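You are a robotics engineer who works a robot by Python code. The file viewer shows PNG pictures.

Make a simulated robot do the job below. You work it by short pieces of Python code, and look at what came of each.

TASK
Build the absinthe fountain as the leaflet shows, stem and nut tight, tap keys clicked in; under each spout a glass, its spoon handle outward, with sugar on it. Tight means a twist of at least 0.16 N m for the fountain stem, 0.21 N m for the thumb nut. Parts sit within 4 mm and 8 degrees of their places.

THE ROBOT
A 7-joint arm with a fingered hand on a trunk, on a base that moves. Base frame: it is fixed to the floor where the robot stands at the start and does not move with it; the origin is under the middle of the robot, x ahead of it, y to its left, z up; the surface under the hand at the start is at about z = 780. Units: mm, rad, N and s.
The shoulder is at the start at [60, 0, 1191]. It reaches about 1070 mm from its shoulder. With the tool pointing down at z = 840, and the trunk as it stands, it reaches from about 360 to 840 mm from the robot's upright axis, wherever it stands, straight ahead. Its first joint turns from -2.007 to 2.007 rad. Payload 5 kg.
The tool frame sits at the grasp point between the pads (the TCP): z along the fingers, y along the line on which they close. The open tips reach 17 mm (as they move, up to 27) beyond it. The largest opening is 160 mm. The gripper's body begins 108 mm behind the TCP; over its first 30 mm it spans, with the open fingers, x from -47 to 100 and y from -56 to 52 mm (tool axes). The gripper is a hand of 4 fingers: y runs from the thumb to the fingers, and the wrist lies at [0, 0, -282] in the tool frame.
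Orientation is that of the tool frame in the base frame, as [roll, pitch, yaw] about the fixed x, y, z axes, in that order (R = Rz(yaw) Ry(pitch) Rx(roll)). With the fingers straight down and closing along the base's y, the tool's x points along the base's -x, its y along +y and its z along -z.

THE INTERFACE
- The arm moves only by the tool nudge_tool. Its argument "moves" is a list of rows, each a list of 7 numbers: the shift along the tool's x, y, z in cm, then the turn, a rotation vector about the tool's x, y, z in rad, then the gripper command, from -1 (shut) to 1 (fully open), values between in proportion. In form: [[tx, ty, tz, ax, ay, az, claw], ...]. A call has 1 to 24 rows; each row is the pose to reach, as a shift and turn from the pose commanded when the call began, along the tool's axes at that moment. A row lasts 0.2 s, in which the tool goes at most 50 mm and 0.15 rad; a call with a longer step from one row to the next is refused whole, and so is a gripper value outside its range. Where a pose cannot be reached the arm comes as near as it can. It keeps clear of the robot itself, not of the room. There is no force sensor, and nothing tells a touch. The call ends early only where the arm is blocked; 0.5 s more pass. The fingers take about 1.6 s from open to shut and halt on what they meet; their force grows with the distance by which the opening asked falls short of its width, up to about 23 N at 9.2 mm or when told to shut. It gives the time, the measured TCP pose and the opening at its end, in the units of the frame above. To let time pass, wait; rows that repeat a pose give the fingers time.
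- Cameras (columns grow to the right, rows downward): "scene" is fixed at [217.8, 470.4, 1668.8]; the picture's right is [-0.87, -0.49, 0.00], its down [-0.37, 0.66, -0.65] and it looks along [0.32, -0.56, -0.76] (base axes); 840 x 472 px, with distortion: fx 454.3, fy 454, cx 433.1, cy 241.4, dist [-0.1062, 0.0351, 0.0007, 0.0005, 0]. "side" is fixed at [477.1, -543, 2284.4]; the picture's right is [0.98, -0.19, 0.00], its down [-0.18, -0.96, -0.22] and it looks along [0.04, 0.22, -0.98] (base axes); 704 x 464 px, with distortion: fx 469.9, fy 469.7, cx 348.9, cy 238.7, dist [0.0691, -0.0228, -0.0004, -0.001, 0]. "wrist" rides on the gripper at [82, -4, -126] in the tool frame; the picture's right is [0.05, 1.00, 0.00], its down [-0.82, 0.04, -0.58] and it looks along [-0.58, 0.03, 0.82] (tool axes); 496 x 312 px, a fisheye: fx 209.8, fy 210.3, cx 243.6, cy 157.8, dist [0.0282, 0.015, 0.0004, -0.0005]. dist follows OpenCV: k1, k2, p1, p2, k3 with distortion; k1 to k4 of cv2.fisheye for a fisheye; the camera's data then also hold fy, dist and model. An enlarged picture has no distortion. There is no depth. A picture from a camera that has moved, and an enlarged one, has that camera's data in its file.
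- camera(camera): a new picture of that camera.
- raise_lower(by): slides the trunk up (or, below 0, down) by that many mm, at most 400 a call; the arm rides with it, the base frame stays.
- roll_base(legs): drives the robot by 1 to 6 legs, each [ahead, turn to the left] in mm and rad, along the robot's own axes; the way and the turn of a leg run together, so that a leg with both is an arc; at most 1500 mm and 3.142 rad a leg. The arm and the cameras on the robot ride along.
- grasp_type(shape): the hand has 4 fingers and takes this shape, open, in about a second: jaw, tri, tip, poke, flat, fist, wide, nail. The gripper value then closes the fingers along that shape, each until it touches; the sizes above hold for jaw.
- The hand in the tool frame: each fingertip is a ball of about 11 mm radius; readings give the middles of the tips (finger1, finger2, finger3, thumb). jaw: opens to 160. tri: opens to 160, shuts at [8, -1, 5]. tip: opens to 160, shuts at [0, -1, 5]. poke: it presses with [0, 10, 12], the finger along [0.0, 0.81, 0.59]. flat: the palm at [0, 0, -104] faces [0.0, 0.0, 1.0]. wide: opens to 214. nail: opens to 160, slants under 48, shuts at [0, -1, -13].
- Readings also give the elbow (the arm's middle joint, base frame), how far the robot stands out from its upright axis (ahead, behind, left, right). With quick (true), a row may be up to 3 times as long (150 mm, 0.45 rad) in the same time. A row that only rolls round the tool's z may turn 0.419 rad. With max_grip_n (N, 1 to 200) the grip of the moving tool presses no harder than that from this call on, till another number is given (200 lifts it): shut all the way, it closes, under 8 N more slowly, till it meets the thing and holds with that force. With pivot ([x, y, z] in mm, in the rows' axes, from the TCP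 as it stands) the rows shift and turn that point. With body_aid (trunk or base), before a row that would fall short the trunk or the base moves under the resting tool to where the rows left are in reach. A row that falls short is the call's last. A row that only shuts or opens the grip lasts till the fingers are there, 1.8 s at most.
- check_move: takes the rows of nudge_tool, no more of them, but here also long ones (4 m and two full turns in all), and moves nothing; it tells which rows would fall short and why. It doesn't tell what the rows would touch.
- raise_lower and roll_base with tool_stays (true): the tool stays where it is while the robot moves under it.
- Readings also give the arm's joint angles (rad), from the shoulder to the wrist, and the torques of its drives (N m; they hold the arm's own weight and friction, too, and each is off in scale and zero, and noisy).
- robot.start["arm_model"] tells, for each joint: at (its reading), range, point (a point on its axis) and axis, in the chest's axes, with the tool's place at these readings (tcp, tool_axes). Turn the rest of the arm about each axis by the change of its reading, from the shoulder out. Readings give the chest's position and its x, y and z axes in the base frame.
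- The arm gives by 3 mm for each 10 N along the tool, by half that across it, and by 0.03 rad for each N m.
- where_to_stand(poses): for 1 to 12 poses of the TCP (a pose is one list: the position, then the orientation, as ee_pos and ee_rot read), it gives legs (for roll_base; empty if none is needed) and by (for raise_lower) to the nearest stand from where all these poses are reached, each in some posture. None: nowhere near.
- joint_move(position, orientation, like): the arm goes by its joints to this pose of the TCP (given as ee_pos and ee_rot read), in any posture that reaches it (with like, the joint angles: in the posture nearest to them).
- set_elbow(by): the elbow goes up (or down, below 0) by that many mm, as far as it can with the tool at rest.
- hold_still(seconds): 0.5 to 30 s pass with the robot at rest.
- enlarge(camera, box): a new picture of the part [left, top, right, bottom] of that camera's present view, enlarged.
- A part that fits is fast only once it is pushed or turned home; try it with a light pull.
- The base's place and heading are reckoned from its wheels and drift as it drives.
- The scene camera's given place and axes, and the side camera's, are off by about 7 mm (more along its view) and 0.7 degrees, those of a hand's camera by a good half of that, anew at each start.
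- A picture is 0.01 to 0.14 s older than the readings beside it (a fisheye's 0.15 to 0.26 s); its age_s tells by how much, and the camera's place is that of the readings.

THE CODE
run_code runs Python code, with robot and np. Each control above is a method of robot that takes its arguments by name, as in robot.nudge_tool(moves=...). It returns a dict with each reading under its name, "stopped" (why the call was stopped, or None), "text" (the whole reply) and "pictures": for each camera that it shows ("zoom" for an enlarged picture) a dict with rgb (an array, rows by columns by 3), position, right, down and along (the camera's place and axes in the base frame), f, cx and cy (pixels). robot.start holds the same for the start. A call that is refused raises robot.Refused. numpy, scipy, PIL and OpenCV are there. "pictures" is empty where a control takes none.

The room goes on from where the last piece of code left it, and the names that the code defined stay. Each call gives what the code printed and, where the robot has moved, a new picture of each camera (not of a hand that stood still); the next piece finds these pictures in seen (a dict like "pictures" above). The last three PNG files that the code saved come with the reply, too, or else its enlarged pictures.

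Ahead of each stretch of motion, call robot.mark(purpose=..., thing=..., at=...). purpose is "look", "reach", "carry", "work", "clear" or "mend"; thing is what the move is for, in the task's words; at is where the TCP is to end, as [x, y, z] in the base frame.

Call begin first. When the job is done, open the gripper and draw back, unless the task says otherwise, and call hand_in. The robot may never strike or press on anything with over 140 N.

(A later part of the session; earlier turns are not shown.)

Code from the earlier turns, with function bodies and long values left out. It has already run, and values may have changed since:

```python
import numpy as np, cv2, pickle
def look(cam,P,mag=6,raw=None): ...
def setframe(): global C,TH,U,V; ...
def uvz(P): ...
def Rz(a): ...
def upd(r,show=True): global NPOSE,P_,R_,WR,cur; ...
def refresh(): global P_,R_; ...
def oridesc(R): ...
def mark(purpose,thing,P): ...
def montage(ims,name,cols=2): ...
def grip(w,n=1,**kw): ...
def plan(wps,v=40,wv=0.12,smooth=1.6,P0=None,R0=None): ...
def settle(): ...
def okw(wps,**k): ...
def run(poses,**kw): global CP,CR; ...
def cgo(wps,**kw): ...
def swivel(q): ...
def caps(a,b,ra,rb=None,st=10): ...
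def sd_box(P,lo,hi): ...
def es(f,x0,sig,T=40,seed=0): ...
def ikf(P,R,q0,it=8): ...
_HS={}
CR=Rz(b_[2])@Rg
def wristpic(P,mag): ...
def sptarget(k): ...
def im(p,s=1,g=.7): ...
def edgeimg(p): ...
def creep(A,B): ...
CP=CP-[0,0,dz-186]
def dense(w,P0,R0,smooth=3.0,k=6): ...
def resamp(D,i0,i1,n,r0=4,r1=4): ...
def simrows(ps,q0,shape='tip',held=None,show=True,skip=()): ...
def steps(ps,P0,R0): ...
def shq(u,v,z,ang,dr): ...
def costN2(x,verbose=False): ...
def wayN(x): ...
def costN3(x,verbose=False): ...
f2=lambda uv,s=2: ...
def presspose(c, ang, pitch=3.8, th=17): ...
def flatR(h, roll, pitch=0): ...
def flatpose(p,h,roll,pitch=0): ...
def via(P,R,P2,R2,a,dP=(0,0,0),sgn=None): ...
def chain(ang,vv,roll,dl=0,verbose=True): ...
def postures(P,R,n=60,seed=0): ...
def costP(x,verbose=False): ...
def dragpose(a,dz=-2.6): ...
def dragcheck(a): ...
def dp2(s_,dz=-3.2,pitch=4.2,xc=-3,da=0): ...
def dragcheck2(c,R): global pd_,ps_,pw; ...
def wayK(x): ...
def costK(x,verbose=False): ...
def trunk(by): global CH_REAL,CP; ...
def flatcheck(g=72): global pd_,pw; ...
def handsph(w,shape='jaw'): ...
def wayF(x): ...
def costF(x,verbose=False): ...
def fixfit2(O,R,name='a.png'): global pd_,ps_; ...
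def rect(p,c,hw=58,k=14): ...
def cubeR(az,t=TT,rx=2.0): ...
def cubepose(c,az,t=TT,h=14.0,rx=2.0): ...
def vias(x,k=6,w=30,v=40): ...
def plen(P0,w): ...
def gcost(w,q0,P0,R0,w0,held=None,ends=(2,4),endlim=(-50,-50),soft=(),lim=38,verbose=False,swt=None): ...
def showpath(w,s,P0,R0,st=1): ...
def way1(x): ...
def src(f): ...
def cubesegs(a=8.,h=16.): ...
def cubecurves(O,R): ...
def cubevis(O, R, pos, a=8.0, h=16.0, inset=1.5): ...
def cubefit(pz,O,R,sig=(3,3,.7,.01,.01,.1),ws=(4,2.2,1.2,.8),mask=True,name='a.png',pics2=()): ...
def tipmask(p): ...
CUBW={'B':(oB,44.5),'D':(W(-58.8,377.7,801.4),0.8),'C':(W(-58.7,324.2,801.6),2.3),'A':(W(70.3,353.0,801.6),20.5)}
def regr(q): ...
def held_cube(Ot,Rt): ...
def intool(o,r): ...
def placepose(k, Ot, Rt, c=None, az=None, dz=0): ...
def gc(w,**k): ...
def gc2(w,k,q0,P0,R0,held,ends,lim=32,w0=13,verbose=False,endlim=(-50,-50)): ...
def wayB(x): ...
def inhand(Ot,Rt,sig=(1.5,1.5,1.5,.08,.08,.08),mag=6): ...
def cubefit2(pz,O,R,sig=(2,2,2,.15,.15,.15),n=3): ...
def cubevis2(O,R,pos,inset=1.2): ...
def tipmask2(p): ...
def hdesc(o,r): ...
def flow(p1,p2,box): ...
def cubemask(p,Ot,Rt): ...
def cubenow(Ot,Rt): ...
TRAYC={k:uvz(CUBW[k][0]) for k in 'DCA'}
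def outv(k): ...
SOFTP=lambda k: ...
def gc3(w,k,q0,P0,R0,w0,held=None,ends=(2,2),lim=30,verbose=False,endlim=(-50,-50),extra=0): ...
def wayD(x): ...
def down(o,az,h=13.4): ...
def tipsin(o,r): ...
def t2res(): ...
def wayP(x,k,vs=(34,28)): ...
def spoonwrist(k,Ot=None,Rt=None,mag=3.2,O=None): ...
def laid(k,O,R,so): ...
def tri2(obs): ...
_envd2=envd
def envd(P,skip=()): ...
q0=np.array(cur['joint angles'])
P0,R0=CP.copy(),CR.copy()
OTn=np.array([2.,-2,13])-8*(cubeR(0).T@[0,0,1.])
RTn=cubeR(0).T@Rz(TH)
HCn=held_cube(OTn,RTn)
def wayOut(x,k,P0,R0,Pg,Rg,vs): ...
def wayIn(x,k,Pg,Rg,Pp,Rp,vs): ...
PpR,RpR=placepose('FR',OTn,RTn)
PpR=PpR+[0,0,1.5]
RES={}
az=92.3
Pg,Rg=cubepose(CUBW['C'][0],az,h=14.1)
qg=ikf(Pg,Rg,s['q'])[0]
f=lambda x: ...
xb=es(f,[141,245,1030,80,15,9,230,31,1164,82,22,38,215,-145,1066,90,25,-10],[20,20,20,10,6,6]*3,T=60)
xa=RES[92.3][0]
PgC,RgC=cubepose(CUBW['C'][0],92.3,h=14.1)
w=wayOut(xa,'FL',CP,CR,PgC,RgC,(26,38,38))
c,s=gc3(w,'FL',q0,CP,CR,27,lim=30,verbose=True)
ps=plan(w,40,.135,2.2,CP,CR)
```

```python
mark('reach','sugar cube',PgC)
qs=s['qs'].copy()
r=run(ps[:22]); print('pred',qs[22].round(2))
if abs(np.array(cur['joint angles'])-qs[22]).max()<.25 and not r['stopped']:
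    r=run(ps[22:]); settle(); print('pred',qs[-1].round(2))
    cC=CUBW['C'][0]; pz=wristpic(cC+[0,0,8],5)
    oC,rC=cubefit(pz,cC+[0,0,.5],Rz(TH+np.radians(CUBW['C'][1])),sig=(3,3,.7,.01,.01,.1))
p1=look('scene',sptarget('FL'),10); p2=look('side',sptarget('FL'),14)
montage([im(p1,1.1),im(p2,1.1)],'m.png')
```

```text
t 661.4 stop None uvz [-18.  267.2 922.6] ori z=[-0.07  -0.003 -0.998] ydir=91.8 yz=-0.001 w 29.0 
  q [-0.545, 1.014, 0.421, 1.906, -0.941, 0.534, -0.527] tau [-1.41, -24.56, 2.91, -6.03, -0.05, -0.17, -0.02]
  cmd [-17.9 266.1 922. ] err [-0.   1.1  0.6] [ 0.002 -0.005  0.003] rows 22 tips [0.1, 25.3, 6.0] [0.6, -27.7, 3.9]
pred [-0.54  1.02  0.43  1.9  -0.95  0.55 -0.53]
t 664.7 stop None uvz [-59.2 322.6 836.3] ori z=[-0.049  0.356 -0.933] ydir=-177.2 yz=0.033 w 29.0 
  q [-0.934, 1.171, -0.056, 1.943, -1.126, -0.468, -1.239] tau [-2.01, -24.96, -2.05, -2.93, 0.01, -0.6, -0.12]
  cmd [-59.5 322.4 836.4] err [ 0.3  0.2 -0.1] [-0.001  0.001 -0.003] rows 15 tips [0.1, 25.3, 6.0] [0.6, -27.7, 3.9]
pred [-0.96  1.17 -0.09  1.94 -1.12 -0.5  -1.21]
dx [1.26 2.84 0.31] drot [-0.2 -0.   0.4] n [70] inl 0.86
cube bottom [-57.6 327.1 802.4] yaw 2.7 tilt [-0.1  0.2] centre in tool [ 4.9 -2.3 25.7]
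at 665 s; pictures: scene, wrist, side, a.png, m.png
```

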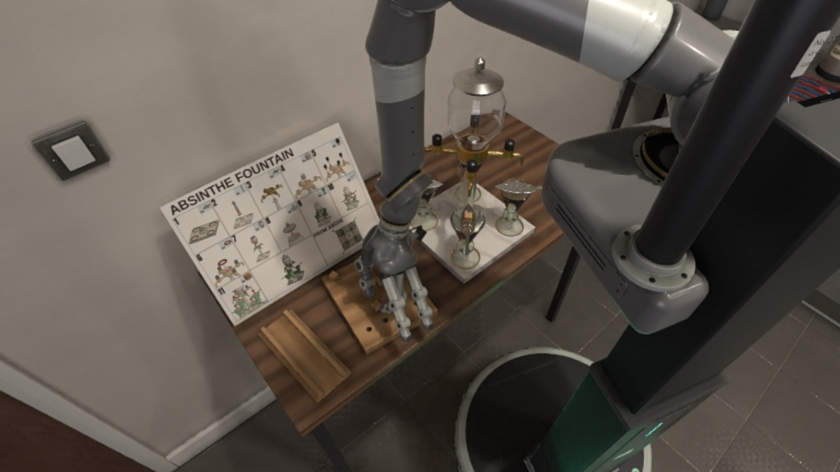

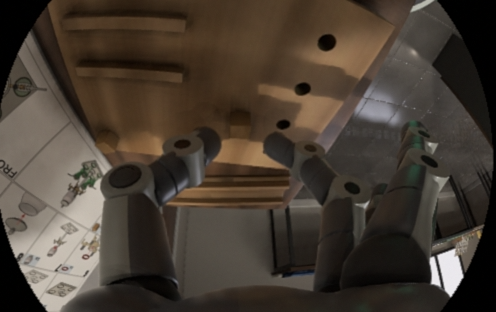

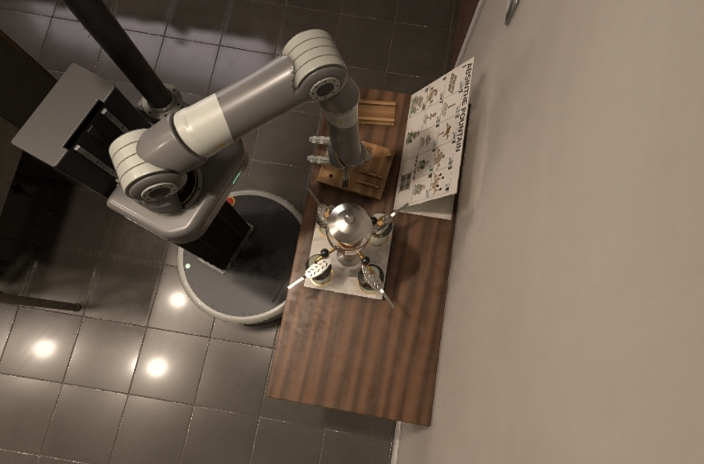

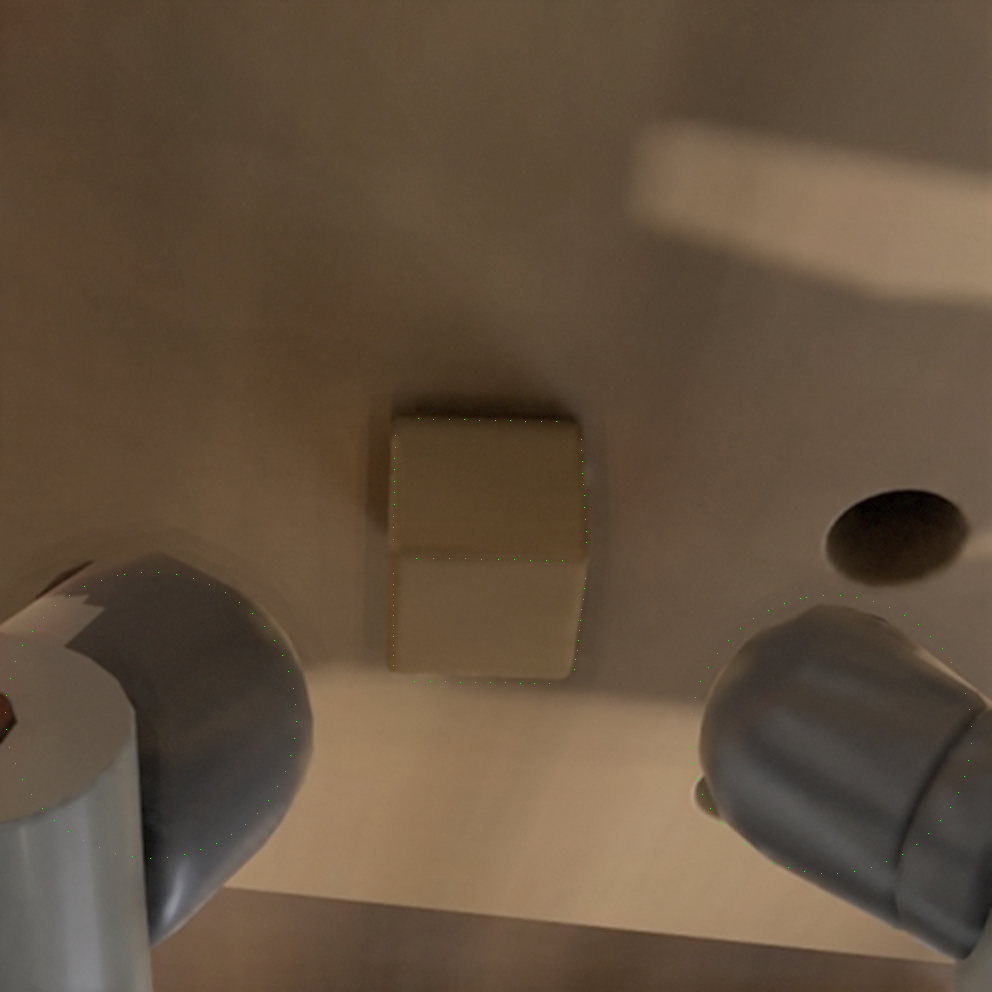

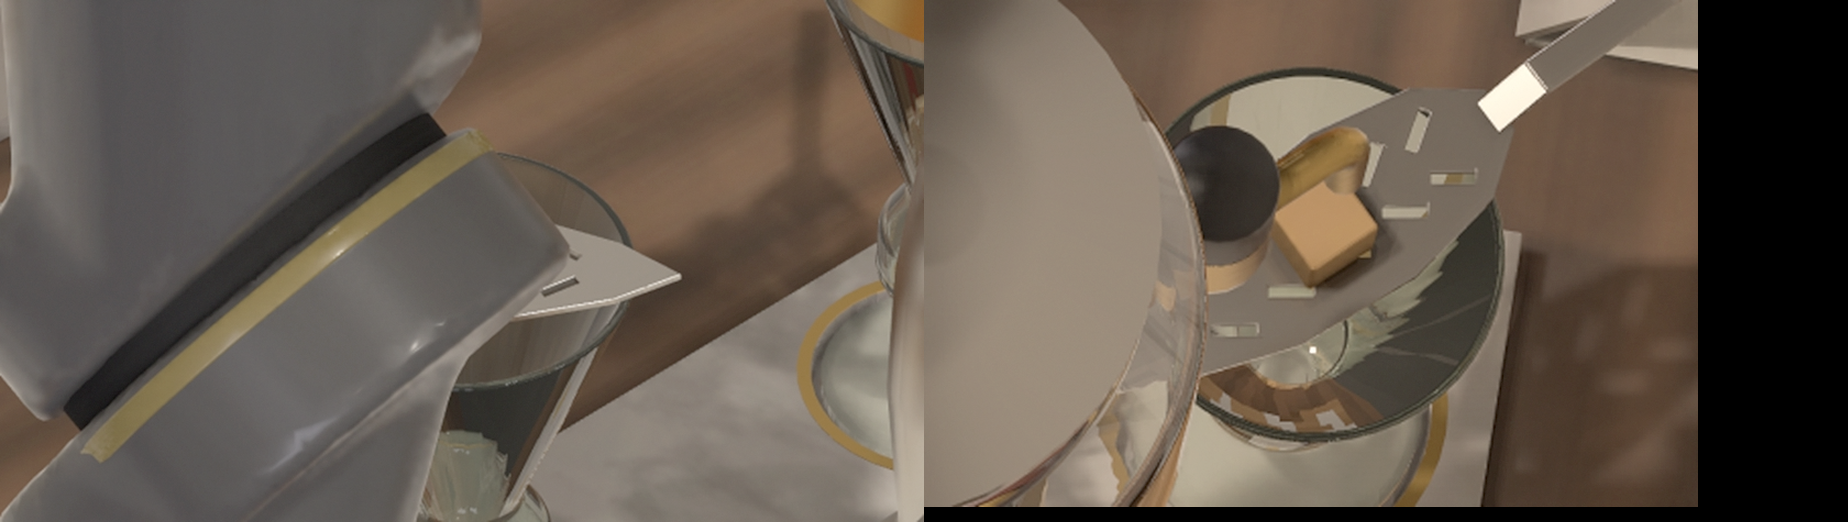

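```python
down(oC-[0,0,.3],92.7); print('push N',t2res(),'tips',tipsin(oC,rC))
pz=wristpic(oC+[0,0,10],6)
o3,r3=cubefit(pz,oC+[0,0,.3],rC,sig=(2,2,.7,.01,.01,.1)); tp=tipsin(o3,r3); print(tp)
if abs(tp[0][1]+tp[1][1])/2<3 and abs(tp[0][0]+tp[1][0])<7 and max(tp[0][2],tp[1][2])<17.3 and t2res()>1.5:
    r=grip(13,max_grip_n=6); print('push N',t2res())
    pz=wristpic(o3+[0,0,10],6)
    o3,r3=cubefit(pz,o3,r3,sig=(2,2,.7,.05,.05,.1)); print(tipsin(o3,r3),cur['fingertips'])
```

```text
t 666.4 stop None uvz [-56.9 324.1 822.5] ori z=[-0.044  0.358 -0.933] ydir=-176.8 yz=0.026 w 25.5 
  q [-0.937, 1.21, -0.056, 1.909, -1.11, -0.471, -1.258] tau [-2.15, -22.76, -3.08, -2.19, -0.18, -0.23, 0.0]
  cmd [-58.8 325.2 820.2] err [ 1.9 -1.1  2.3] [ 0.002 -0.007 -0.003] rows 4 tips [-0.1, 23.3, 5.6] [0.4, -23.7, 3.9]
push N 4.3 tips [array([-22.9,  -1.2,  15.5]), array([24.1, -1.8, 15.7])]
dx [ 0.5  -1.21 -0.16] drot [-0.1  0.1 -0.2] n [70] inl 0.91
cube bottom [-57.  325.9 802.6] yaw 2.5 tilt [0.1 0.3] centre in tool [ 2.6 -0.3 11.8]
[array([-23.4,  -0.1,  15.3]), array([23.6, -0.5, 15.6])]
t 667.7 stop None uvz [-57.7 324.5 823. ] ori z=[-0.044  0.358 -0.933] ydir=-176.8 yz=0.026 w 16.5 
  q [-0.937, 1.21, -0.058, 1.908, -1.11, -0.471, -1.258] tau [-2.16, -22.88, -1.25, -2.09, -0.36, -0.46, 0.04]
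  cmd [-58.3 324.9 820.8] err [ 0.7 -0.5  2.2] [ 0.001 -0.005 -0.002] rows 1 tips [0.3, 16.3, 5.7] [-0.4, -19.8, 3.4]
push N 4.0
dx [0.05 1.26 0.13] drot [-1.3  0.6  0.5] n [47] inl 0.98
cube bottom [-57.  327.2 802.7] yaw 3.0 tilt [0.5 1.7] centre in tool [ 1.7 -1.2 12.5]
[array([-17.4,  -1.4,  15.1]), array([18.7, -1.5, 17. ])] [[30.2, 106.7, -0.3], [0.3, 16.3, 5.7], [-30.0, 105.9, -1.1], [-0.4, -19.8, 3.4]]
at 668 s; pictures: scene, wrist, side, a.png
```

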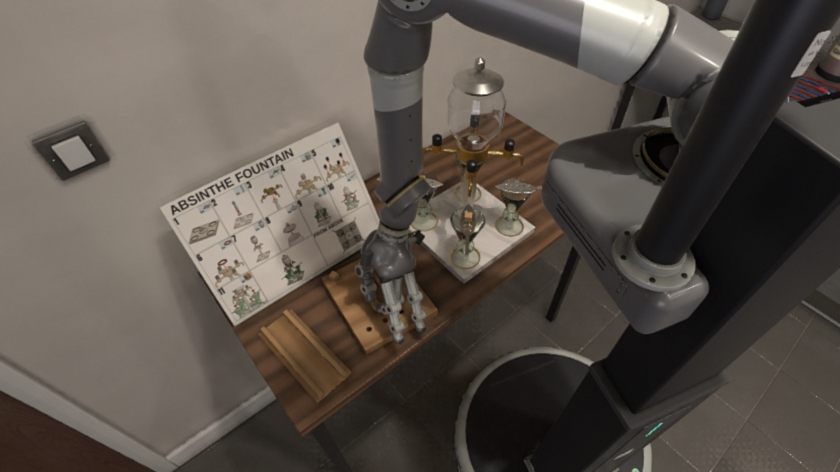

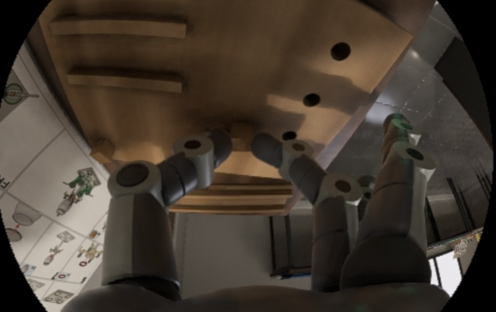

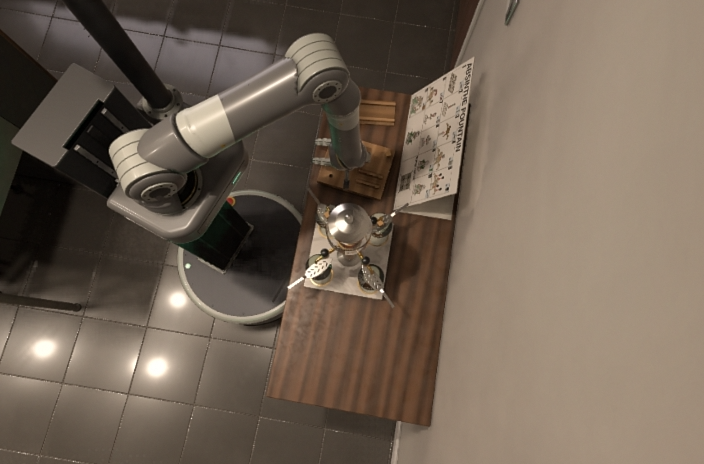

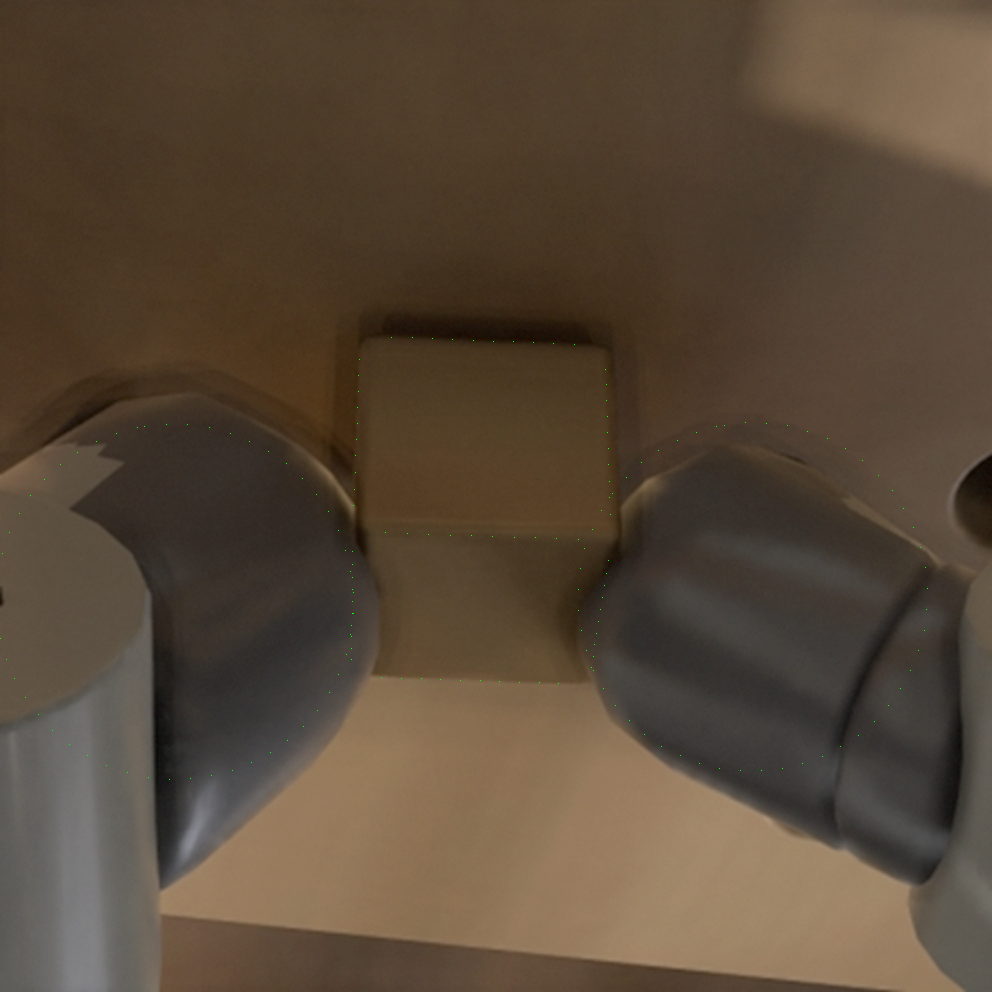

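```python
TRAYC.pop('C')
OT,RT=intool(o3,Rz(np.arctan2(r3[1,0],r3[0,0])))
Pp,Rp=placepose('FR',OT,RT); Pp=Pp+[0,0,1.5]
mark('carry','sugar cube',Pp)
r=cgo([(P_+[0,0,35],CR,None,10)],smooth=1.6)
OT1,RT1=inhand(OT,RT)
print('moved in hand',np.linalg.norm((OT1+8*RT1[:,2])-(OT+8*RT[:,2])).round(1),cur['fingertips'])
Pp,Rp=placepose('FR',OT1,RT1); Pp=Pp+[0,0,1.5]; print(uvz(Pp),oridesc(Rp))
q0=np.array(cur['joint angles'])
HC=np.vstack([held_cube(OT1,RT1)])
_hs0=handsph
def handsph(w,shape='jaw'):
    o=_hs0(w,shape)
    if shape=='tip' and w<18:
        for x in (30,-30): o['f%d'%x]=np.vstack([o['f%d'%x],caps((x,98,-28),(x,106,0),12.5,12)])
    return o
_HS.clear()
wf=lambda x:wayIn(x,'FR',CP,CR,Pp,Rp,(36,34,34))[1:]
f=lambda x:gc3(wf(x),'FR',q0,CP,CR,13,HC,ends=(1,2),lim=38)[0]
xb=es(f,RES[92.3][1],[14,14,14,7,5,5]*3,T=70)
c,s=gc3(wf(xb),'FR',q0,CP,CR,13,HC,ends=(1,2),lim=38,verbose=True); showpath(wf(xb),s,CP,CR); print(okw(wf(xb)))
```

```text
t 669.4 stop None uvz [-58.4 323.  856.6] ori z=[-0.05   0.356 -0.933] ydir=-176.8 yz=0.032 w 16.4 
  q [-0.923, 1.119, -0.047, 1.974, -1.189, -0.45, -1.199] tau [-1.73, -24.41, -2.36, -3.7, -0.24, -0.66, -0.01]
  cmd [-57.7 324.5 858. ] err [-0.7 -1.5 -1.4] [-0.001  0.001 -0.003] rows 6 tips [-0.5, 17.4, 5.1] [-0.7, -19.4, 4.7]
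dx [-1.04  0.03 -0.49] drot [ 0.8  1.4 -0.3] n [50] inl 1.0
cube bottom [-58.9 325.6 835.8] yaw 2.7 tilt [ 1.8 -0.6] centre in tool [ 2.2 -0.3 12.9]
tips in cube frame [array([-17.7,  -0.4,  16.3]), array([19.1,  0.1, 16.7])] w 16.4
moved in hand 1.0 [[29.7, 109.3, -3.9], [-0.5, 17.4, 5.1], [-30.1, 109.1, -3.9], [-0.7, -19.4, 4.7]]
[ 80.134 -80.76  953.346] z=[-0.248  0.242 -0.938] ydir=-134.4 yz=0.001
evals 893 cost 52.9 [  85.  249. 1000.  105.   22.    4.  229.    1. 1127.   79.   25.   37.  215. -163. 1059.   75.   17.   -9.]
rows 31 err 0.2 marg 0.59 q [-0.37  1.07 -0.42  1.59 -2.16 -1.15 -1.23] sw -21 dqmax 0.19 [(21, 30, 'thumb/tapFR'), (25, 30, 'f0/tapFR'), (32, 28, 'held/tapFR'), (35, 30, 'palm/tapFR'), (38, 19, 'f30/tapFR'), (38, 19, 'thumb/wall'), (39, 12, 'f30/tapFL'), (39, 17, 'f30/stem'), (39, 20, 'f-30/tapFR'), (40, 5, 'cam/tapFL')]
0 [-55. 322. 861.] min 34 held tray [-0.92  1.11 -0.04  1.97 -1.22 -0.45 -1.18]
1 [-36. 313. 879.] min 52 held tray [-0.88  1.07 -0.05  1.96 -1.39 -0.45 -1.06]
2 [-12. 300. 903.] min 69 held tray [-0.86  1.02 -0.08  1.94 -1.58 -0.5  -0.89]
3 [ 11. 288. 927.] min 63 cam tapFL [-0.86  0.98 -0.14  1.92 -1.7  -0.57 -0.76]
4 [ 35. 275. 951.] min 42 cam tapFL [-0.85  0.95 -0.19  1.88 -1.79 -0.66 -0.66]
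5 [ 59. 263. 974.] min 40 cam tapFL [-0.85  0.93 -0.24  1.84 -1.86 -0.75 -0.58]
6 [ 82. 248. 997.] min 52 cam tapFL [-0.83  0.91 -0.27  1.79 -1.91 -0.83 -0.5 ]
7 [ 100.  225. 1013.] min 52 cam tapFL [-0.79  0.89 -0.3   1.77 -1.91 -0.89 -0.43]
8 [ 115.  198. 1027.] min 55 cam tapFL [-0.75  0.87 -0.32  1.76 -1.91 -0.94 -0.34]
9 [ 131.  171. 1040.] min 53 f30 tapFL [-0.71  0.86 -0.35  1.75 -1.9  -0.98 -0.26]
10 [ 146.  144. 1054.] min 48 f30 tapFL [-0.67  0.86 -0.37  1.72 -1.89 -1.03 -0.16]
11 [ 162.  117. 1068.] min 43 f30 tapFL [-0.63  0.85 -0.39  1.69 -1.88 -1.08 -0.06]
12 [ 177.   90. 1081.] min 39 f30 tapFL [-0.59  0.85 -0.41  1.66 -1.88 -1.12  0.05]
13 [ 193.   63. 1095.] min 44 f30 tapFL [-0.55  0.85 -0.43  1.61 -1.87 -1.17  0.16]
14 [ 209.   36. 1109.] min 53 f30 stem [-0.51  0.86 -0.45  1.56 -1.86 -1.22  0.27]
15 [ 223.    9. 1121.] min 48 palm wall [-0.47  0.86 -0.46  1.51 -1.86 -1.26  0.37]
16 [ 227.  -19. 1119.] min 43 thumb wall [-0.43  0.89 -0.47  1.47 -1.87 -1.28  0.32]
17 [ 225.  -48. 1107.] min 39 f30 stem [-0.4   0.91 -0.47  1.45 -1.89 -1.28  0.17]
18 [ 223.  -77. 1094.] min 39 thumb wall [-0.36  0.94 -0.48  1.43 -1.9  -1.28  0.01]
19 [ 220. -107. 1082.] min 38 thumb wall [-0.32  0.97 -0.48  1.41 -1.92 -1.26 -0.15]
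20 [ 218. -136. 1070.] min 39 thumb wall [-0.29  0.99 -0.48  1.39 -1.94 -1.25 -0.31]
21 [ 212. -157. 1058.] min 43 thumb wall [-0.26  1.01 -0.48  1.38 -1.95 -1.23 -0.47]
22 [ 196. -152. 1045.] min 40 f-30 tapFR [-0.26  1.02 -0.47  1.4  -1.98 -1.24 -0.59]
23 [ 178. -142. 1032.] min 40 f-30 tapFR [-0.26  1.03 -0.46  1.42 -2.   -1.25 -0.7 ]
24 [ 160. -132. 1020.] min 49 f-30 tapFR [-0.28  1.04 -0.45  1.44 -2.03 -1.25 -0.81]
25 [ 142. -122. 1007.] min 42 held spoonFR [-0.29  1.05 -0.44  1.47 -2.07 -1.24 -0.92]
26 [ 125. -112.  994.] min 29 held spoonFR [-0.31  1.06 -0.43  1.5  -2.1  -1.23 -1.03]
27 [ 107. -102.  981.] min 18 held spoonFR [-0.34  1.07 -0.43  1.52 -2.14 -1.21 -1.13]
28 [ 92. -93. 972.] min 18 held FR [-0.36  1.07 -0.42  1.56 -2.16 -1.18 -1.2 ]
29 [ 85. -86. 968.] min 14 held FR [-0.37  1.07 -0.42  1.59 -2.16 -1.15 -1.22]
30 [ 84. -84. 967.] min 13 held FR [-0.37  1.07 -0.42  1.59 -2.16 -1.15 -1.23]
(True, 'every row is in reach')
at 669 s; pictures: scene, wrist, side, a.png
```

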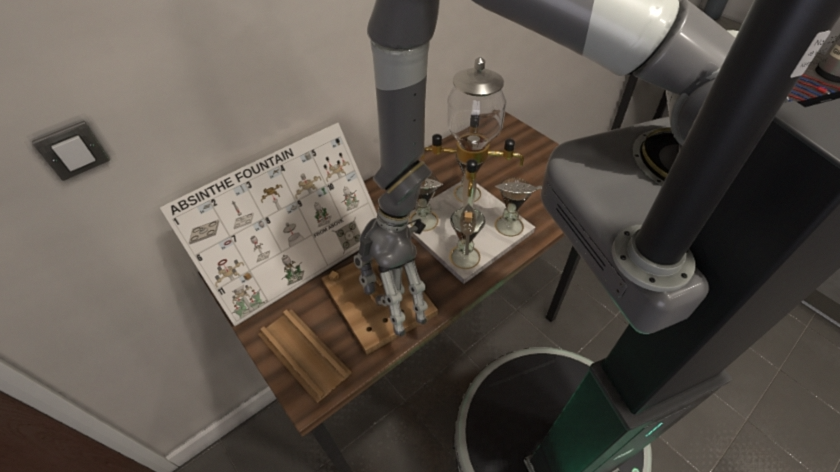

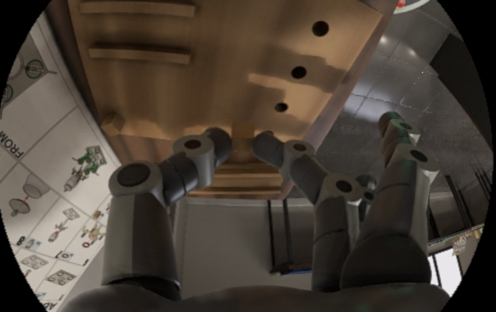

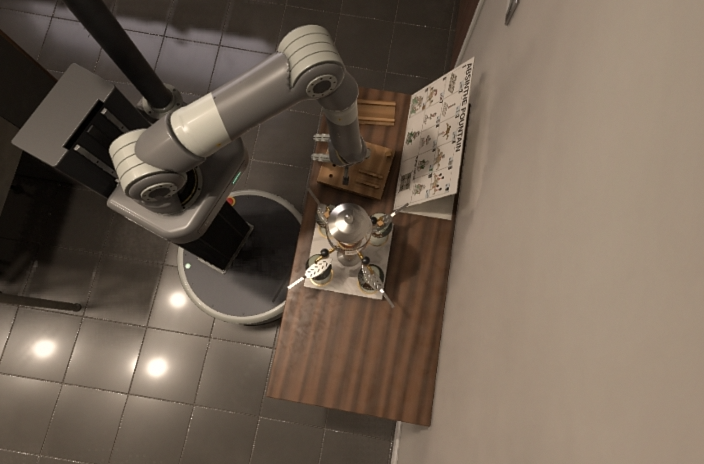

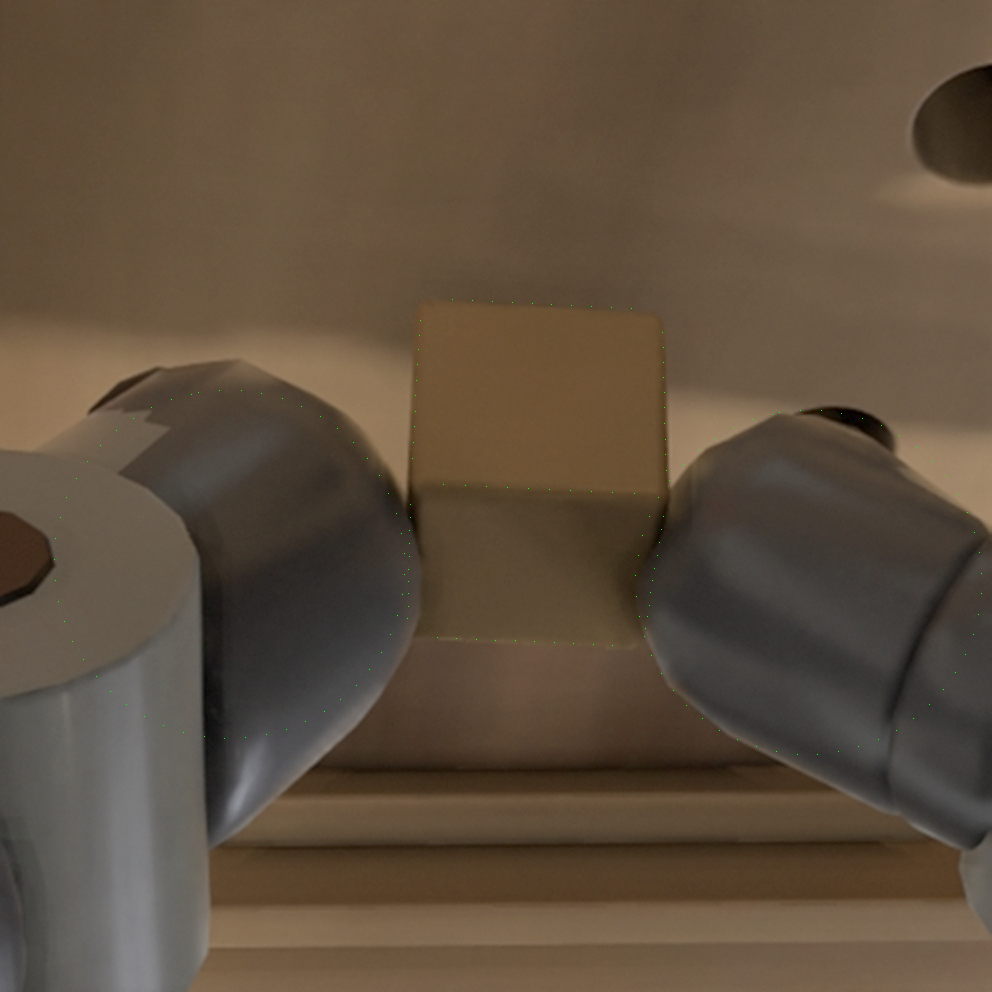

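```python
w=wf(xb); D=dense(w,CP,CR,smooth=2.2)
im_=int(np.argmin([np.linalg.norm(uvz(d[0])-[226,2,1122]) for d in D]))
c1=resamp(D,0,im_,18,2,3); c2=resamp(D,im_,len(D)-1,18,3,1)
print(steps(c1,CP,CR),steps(c2,c1[-1][0],c1[-1][1]))
qq=simrows(c1+c2,q0,held=HC,show=False)
r=run(c1); print('pred',qq[17].round(2))
OT2,RT2=inhand(OT1,RT1)
mv=np.linalg.norm((OT2+8*RT2[:,2])-(OT1+8*RT1[:,2])); print('moved in hand',mv.round(1))
if mv<1.2 and abs(np.array(cur['joint angles'])-qq[17]).max()<.2 and not r['stopped']:
    r=run(c2); settle(); print('pred',qq[-1].round(2))
    OT2,RT2=inhand(OT2,RT2)
    so,sr,ow=spoonwrist('FR',OT2,RT2)
    print('cube in spoon frame',(sr.T@(cubenow(OT2,RT2)-so)).round(1))
```

```text
(array([ 0.,  6., 31., 38., 38., 38., 38., 36., 36., 36., 36., 36., 36., 36., 36., 33., 16.,  2.]), array([0.  , 0.  , 0.02, 0.03, 0.03, 0.03, 0.02, 0.02, 0.11, 0.12, 0.12, 0.12, 0.12, 0.12, 0.12, 0.1 , 0.03, 0.  ])) (array([ 2., 13., 27., 29., 29., 29., 28., 18., 21., 22., 22., 22., 22., 22., 20., 13.,  5.,  0.]), array([0.  , 0.03, 0.11, 0.12, 0.12, 0.12, 0.12, 0.12, 0.12, 0.12, 0.12, 0.12, 0.12, 0.12, 0.09, 0.02, 0.  , 0.  ]))
t 673.5 stop None uvz [ 227.3    1.4 1122.5] ori z=[ 0.07   0.416 -0.907] ydir=137.4 yz=0.246 w 14.4 
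  q [-0.463, 0.876, -0.473, 1.485, -1.85, -1.285, 0.389] tau [-1.04, -27.76, -6.23, -11.21, 0.46, -0.24, -0.13]
  cmd [ 226.2   -0.  1122.4] err [1.1 1.4 0.1] [0.    0.003 0.003] rows 18 tips [0.0, 16.8, 6.5] [-0.2, -18.3, 4.7]
pred [-0.46  0.87 -0.46  1.5  -1.86 -1.27  0.38]
dx [-0.1   0.06  0.21] drot [ 0.8 -0.6  1. ] n [45] inl 1.0
cube bottom [ 225.5    6.6 1102.5] yaw -42.2 tilt [  9. -10.] centre in tool [ 2.2 -0.1 12.7]
tips in cube frame [array([-16.8,   0.1,  14.7]), array([18.3, -0.6, 16.1])] w 14.4
moved in hand 0.3
t 677.5 stop None uvz [ 84.1 -85.7 967.4] ori z=[-0.253  0.242 -0.937] ydir=-134.4 yz=0.004 w 14.2 
  q [-0.389, 1.079, -0.445, 1.587, -2.128, -1.169, -1.236] tau [-1.43, -27.43, -6.78, -6.91, -0.17, -0.65, -0.08]
  cmd [ 83.7 -84.3 967.3] err [ 0.4 -1.4  0.1] [-0.     0.004  0.001] rows 18 tips [0.0, 16.8, 6.5] [-0.2, -18.3, 4.7]
pred [-0.37  1.06 -0.41  1.59 -2.16 -1.14 -1.22]
dx [ 0.33 -0.32  0.12] drot [-1.1  0.3  0.7] n [45] inl 0.98
cube bottom [ 82.7 -83.9 946.8] yaw 46.7 tilt [-0.2  0. ] centre in tool [ 2.3 -0.5 12.5]
tips in cube frame [array([-17.2,   0.3,  14.5]), array([17.8, -0.8, 16.1])] w 14.2
dx [0.1  0.72 0.87] drot [-0.   0.  -0.4] n [66] inl 0.95
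spoon O [ 79.8 -78.8 931.9] head -45.2 pitch(handle up) -0.0 roll -0.0  fixed-cam O [ 79.2 -79.2 931. ] head -44.7 pitch(handle up) 0.1 roll -0.0
dx [-0.71 -0.86  0.11] drot [0. 0. 0.] n [54] inl 0.98
rim [ 78.3 -79.1 929.8] rim in spoon frame [-0.8 -1.3 -2.1]  by fixed cams [-0.1 -0.4 -1.8]
cube in spoon frame [ 5.7 -1.5 14.9]
at 678 s; pictures: scene, wrist, side, a.png, b.png
```

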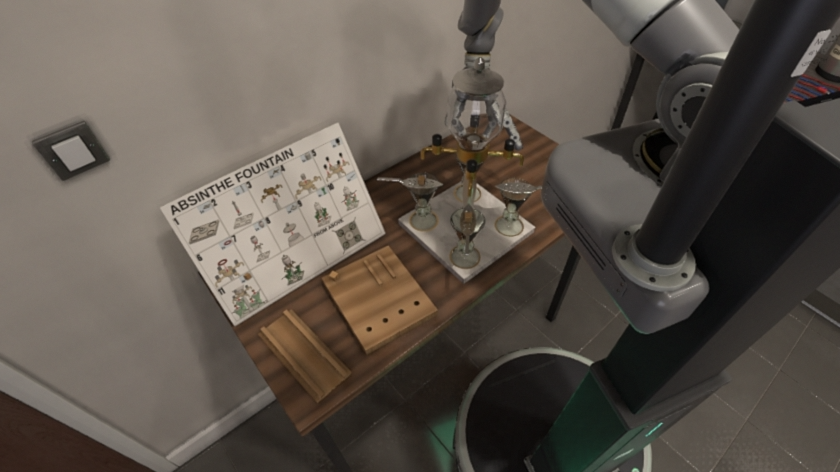

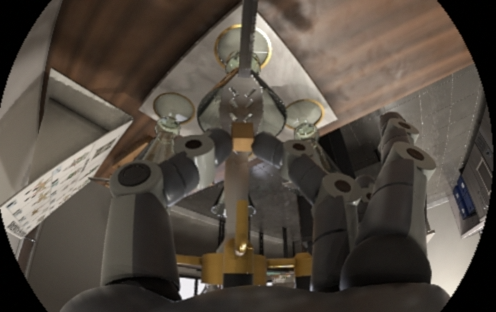

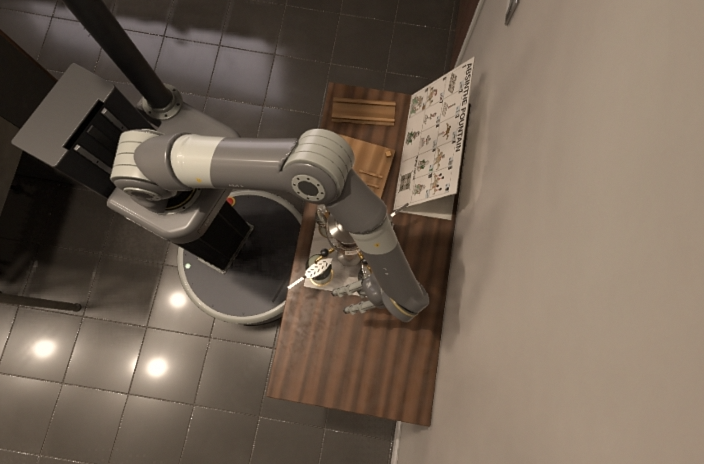

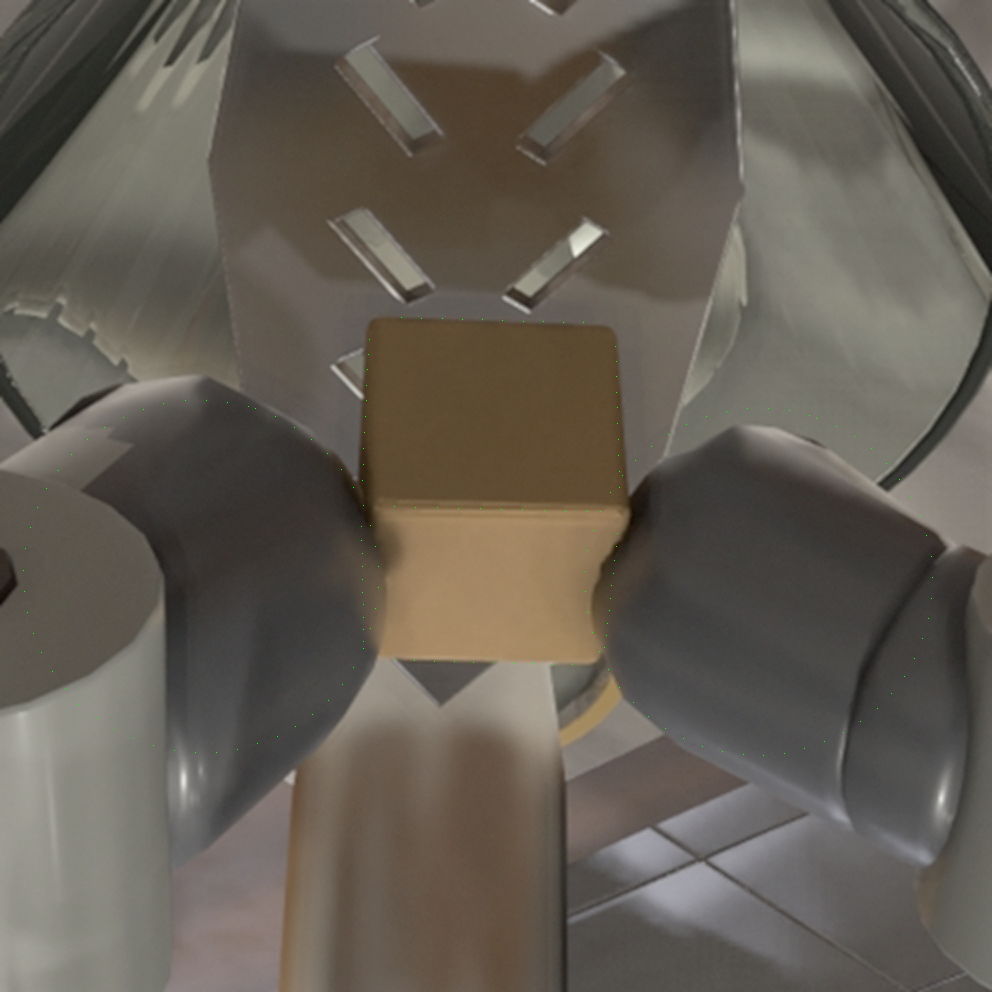

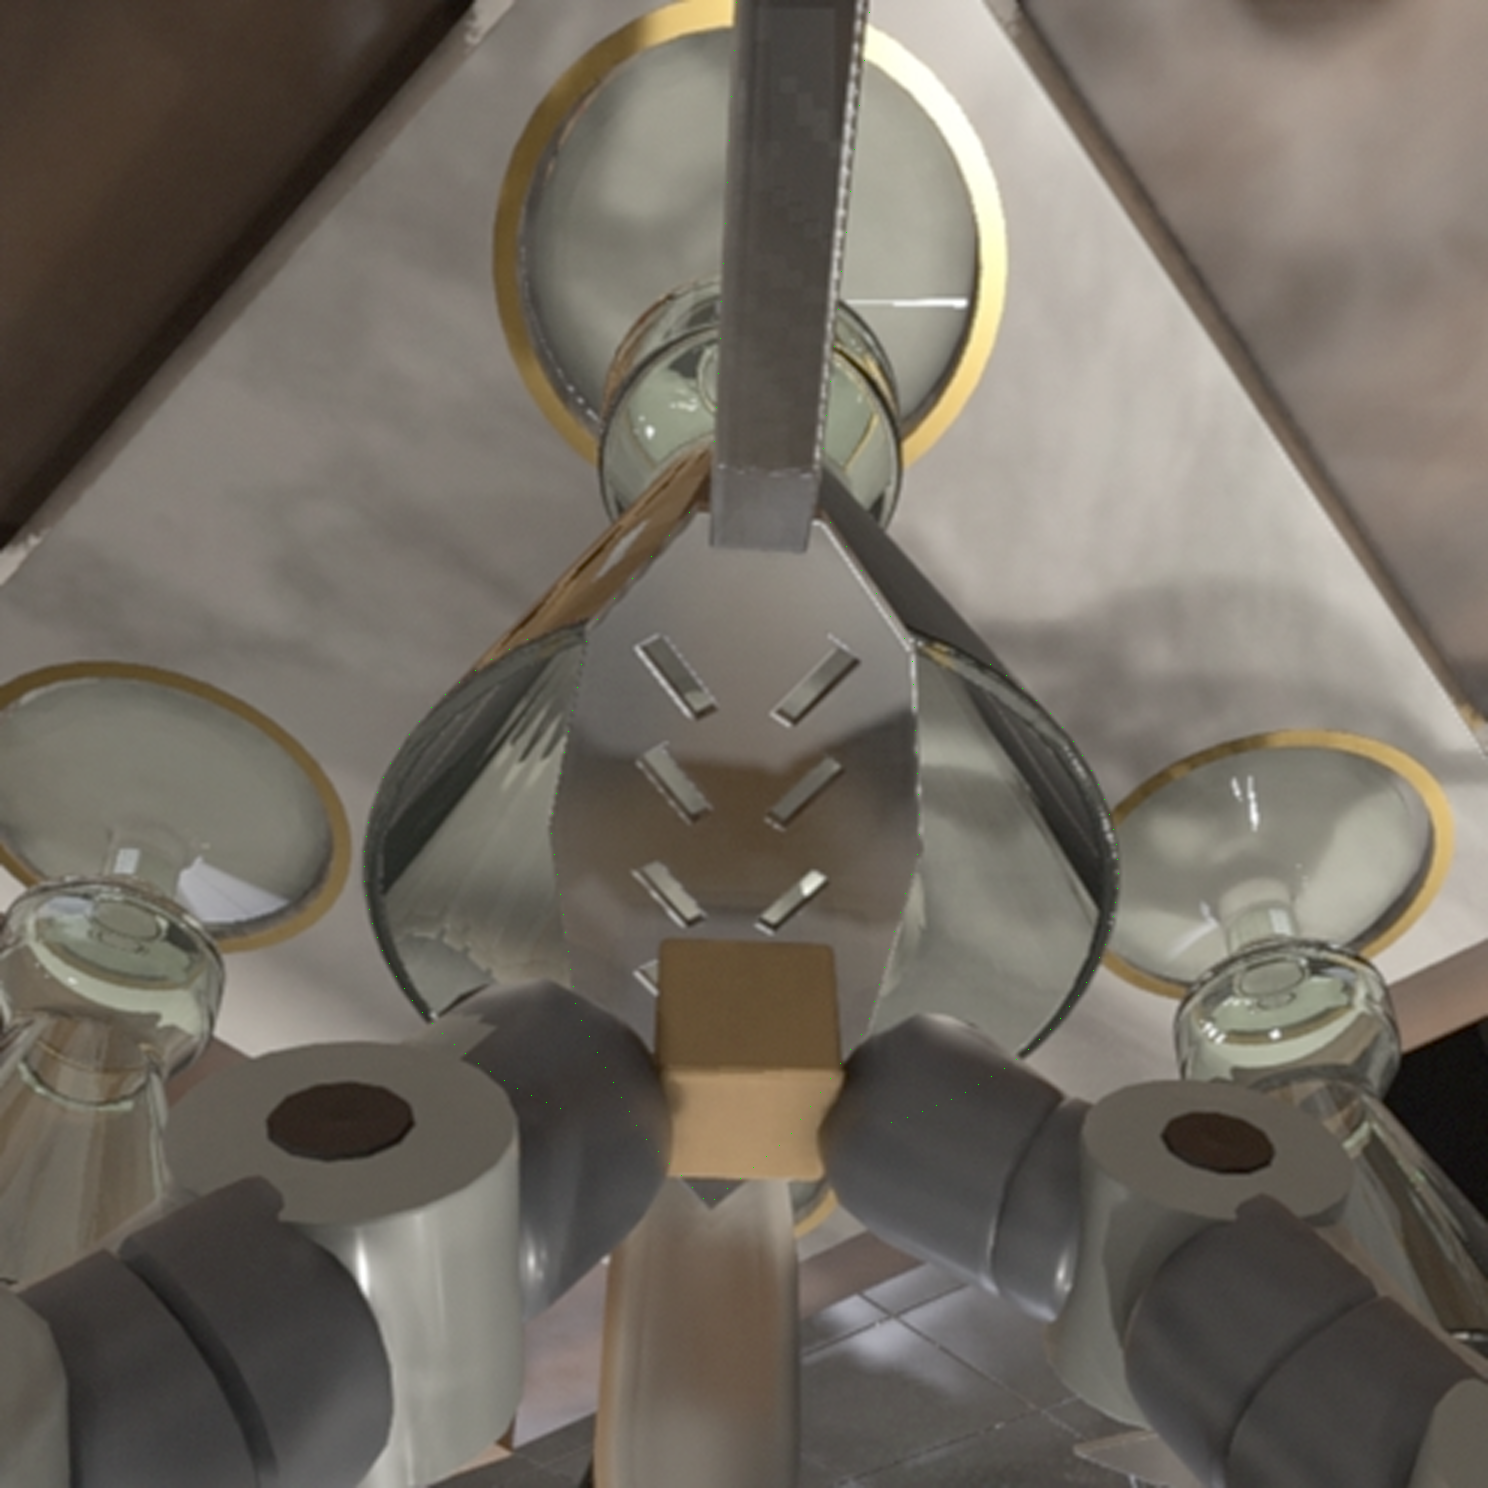

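```python
def lower(k,so,sr,Ot,Rt,off,dyaw=0):
    tg=so+sr@np.array(off,float); Rn=Rz(np.radians(dyaw))@R_; Pn=tg-Rn@Ot; print('shift',(Rz(-TH)@(Pn-P_)).round(1))
    r=cgo([(Pn,Rz(np.radians(dyaw))@CR,None,5)],smooth=1.6); settle()
    Ot,Rt=inhand(Ot,Rt); so,sr,ow=spoonwrist(k,Ot,Rt,O=so); rel=sr.T@(cubenow(Ot,Rt)-so)
    print('cube in spoon frame',rel.round(1),'push',t2res()); return so,sr,Ot,Rt,rel
so,sr,OT3,RT3,rel=lower('FR',so,sr,OT2,RT2,[0,-.3,1.2],-.8)
```

```text
shift [ -3.2   4.9 -13.7]
t 679.3 stop None uvz [ 80.5 -80.5 953.1] ori z=[-0.249  0.246 -0.937] ydir=-135.0 yz=0.002 w 14.2 
  q [-0.393, 1.1, -0.436, 1.59, -2.117, -1.141, -1.244] tau [-1.81, -27.15, -6.77, -6.77, -0.2, -0.52, -0.09]
  cmd [ 80.9 -80.9 953.6] err [-0.3  0.4 -0.5] [0.002 0.003 0.004] rows 5 tips [0.0, 16.8, 6.5] [-0.2, -18.3, 4.7]
dx [-0.49  0.36  0.51] drot [ 0.5  0.5 -0.2] n [44] inl 1.0
cube bottom [ 78.7 -78.6 933.1] yaw 45.9 tilt [ 0.5 -0.1] centre in tool [ 1.8 -0.1 12.1]
tips in cube frame [array([-16.9,   0. ,  13.9]), array([18.2, -0.9, 15.7])] w 14.2
dx [-0.32 -0.06  0.7 ] drot [0.  0.3 0.1] n [64] inl 0.84
spoon O [ 79.5 -78.6 932.5] head -44.6 pitch(handle up) -0.3 roll 0.0  fixed-cam O [ 79.2 -79.2 931. ] head -44.7 pitch(handle up) 0.1 roll -0.0
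dx [-0.16 -1.15 -0.15] drot [ 0.  0. -0.] n [47] inl 0.91
rim [ 78.3 -79.5 930.2] rim in spoon frame [-0.3 -1.5 -2.4]  by fixed cams [-0.1 -0.4 -1.8]
cube in spoon frame [-0.7 -0.6  0.5] push 2.1
at 680 s; pictures: scene, wrist, side, a.png, b.png
```

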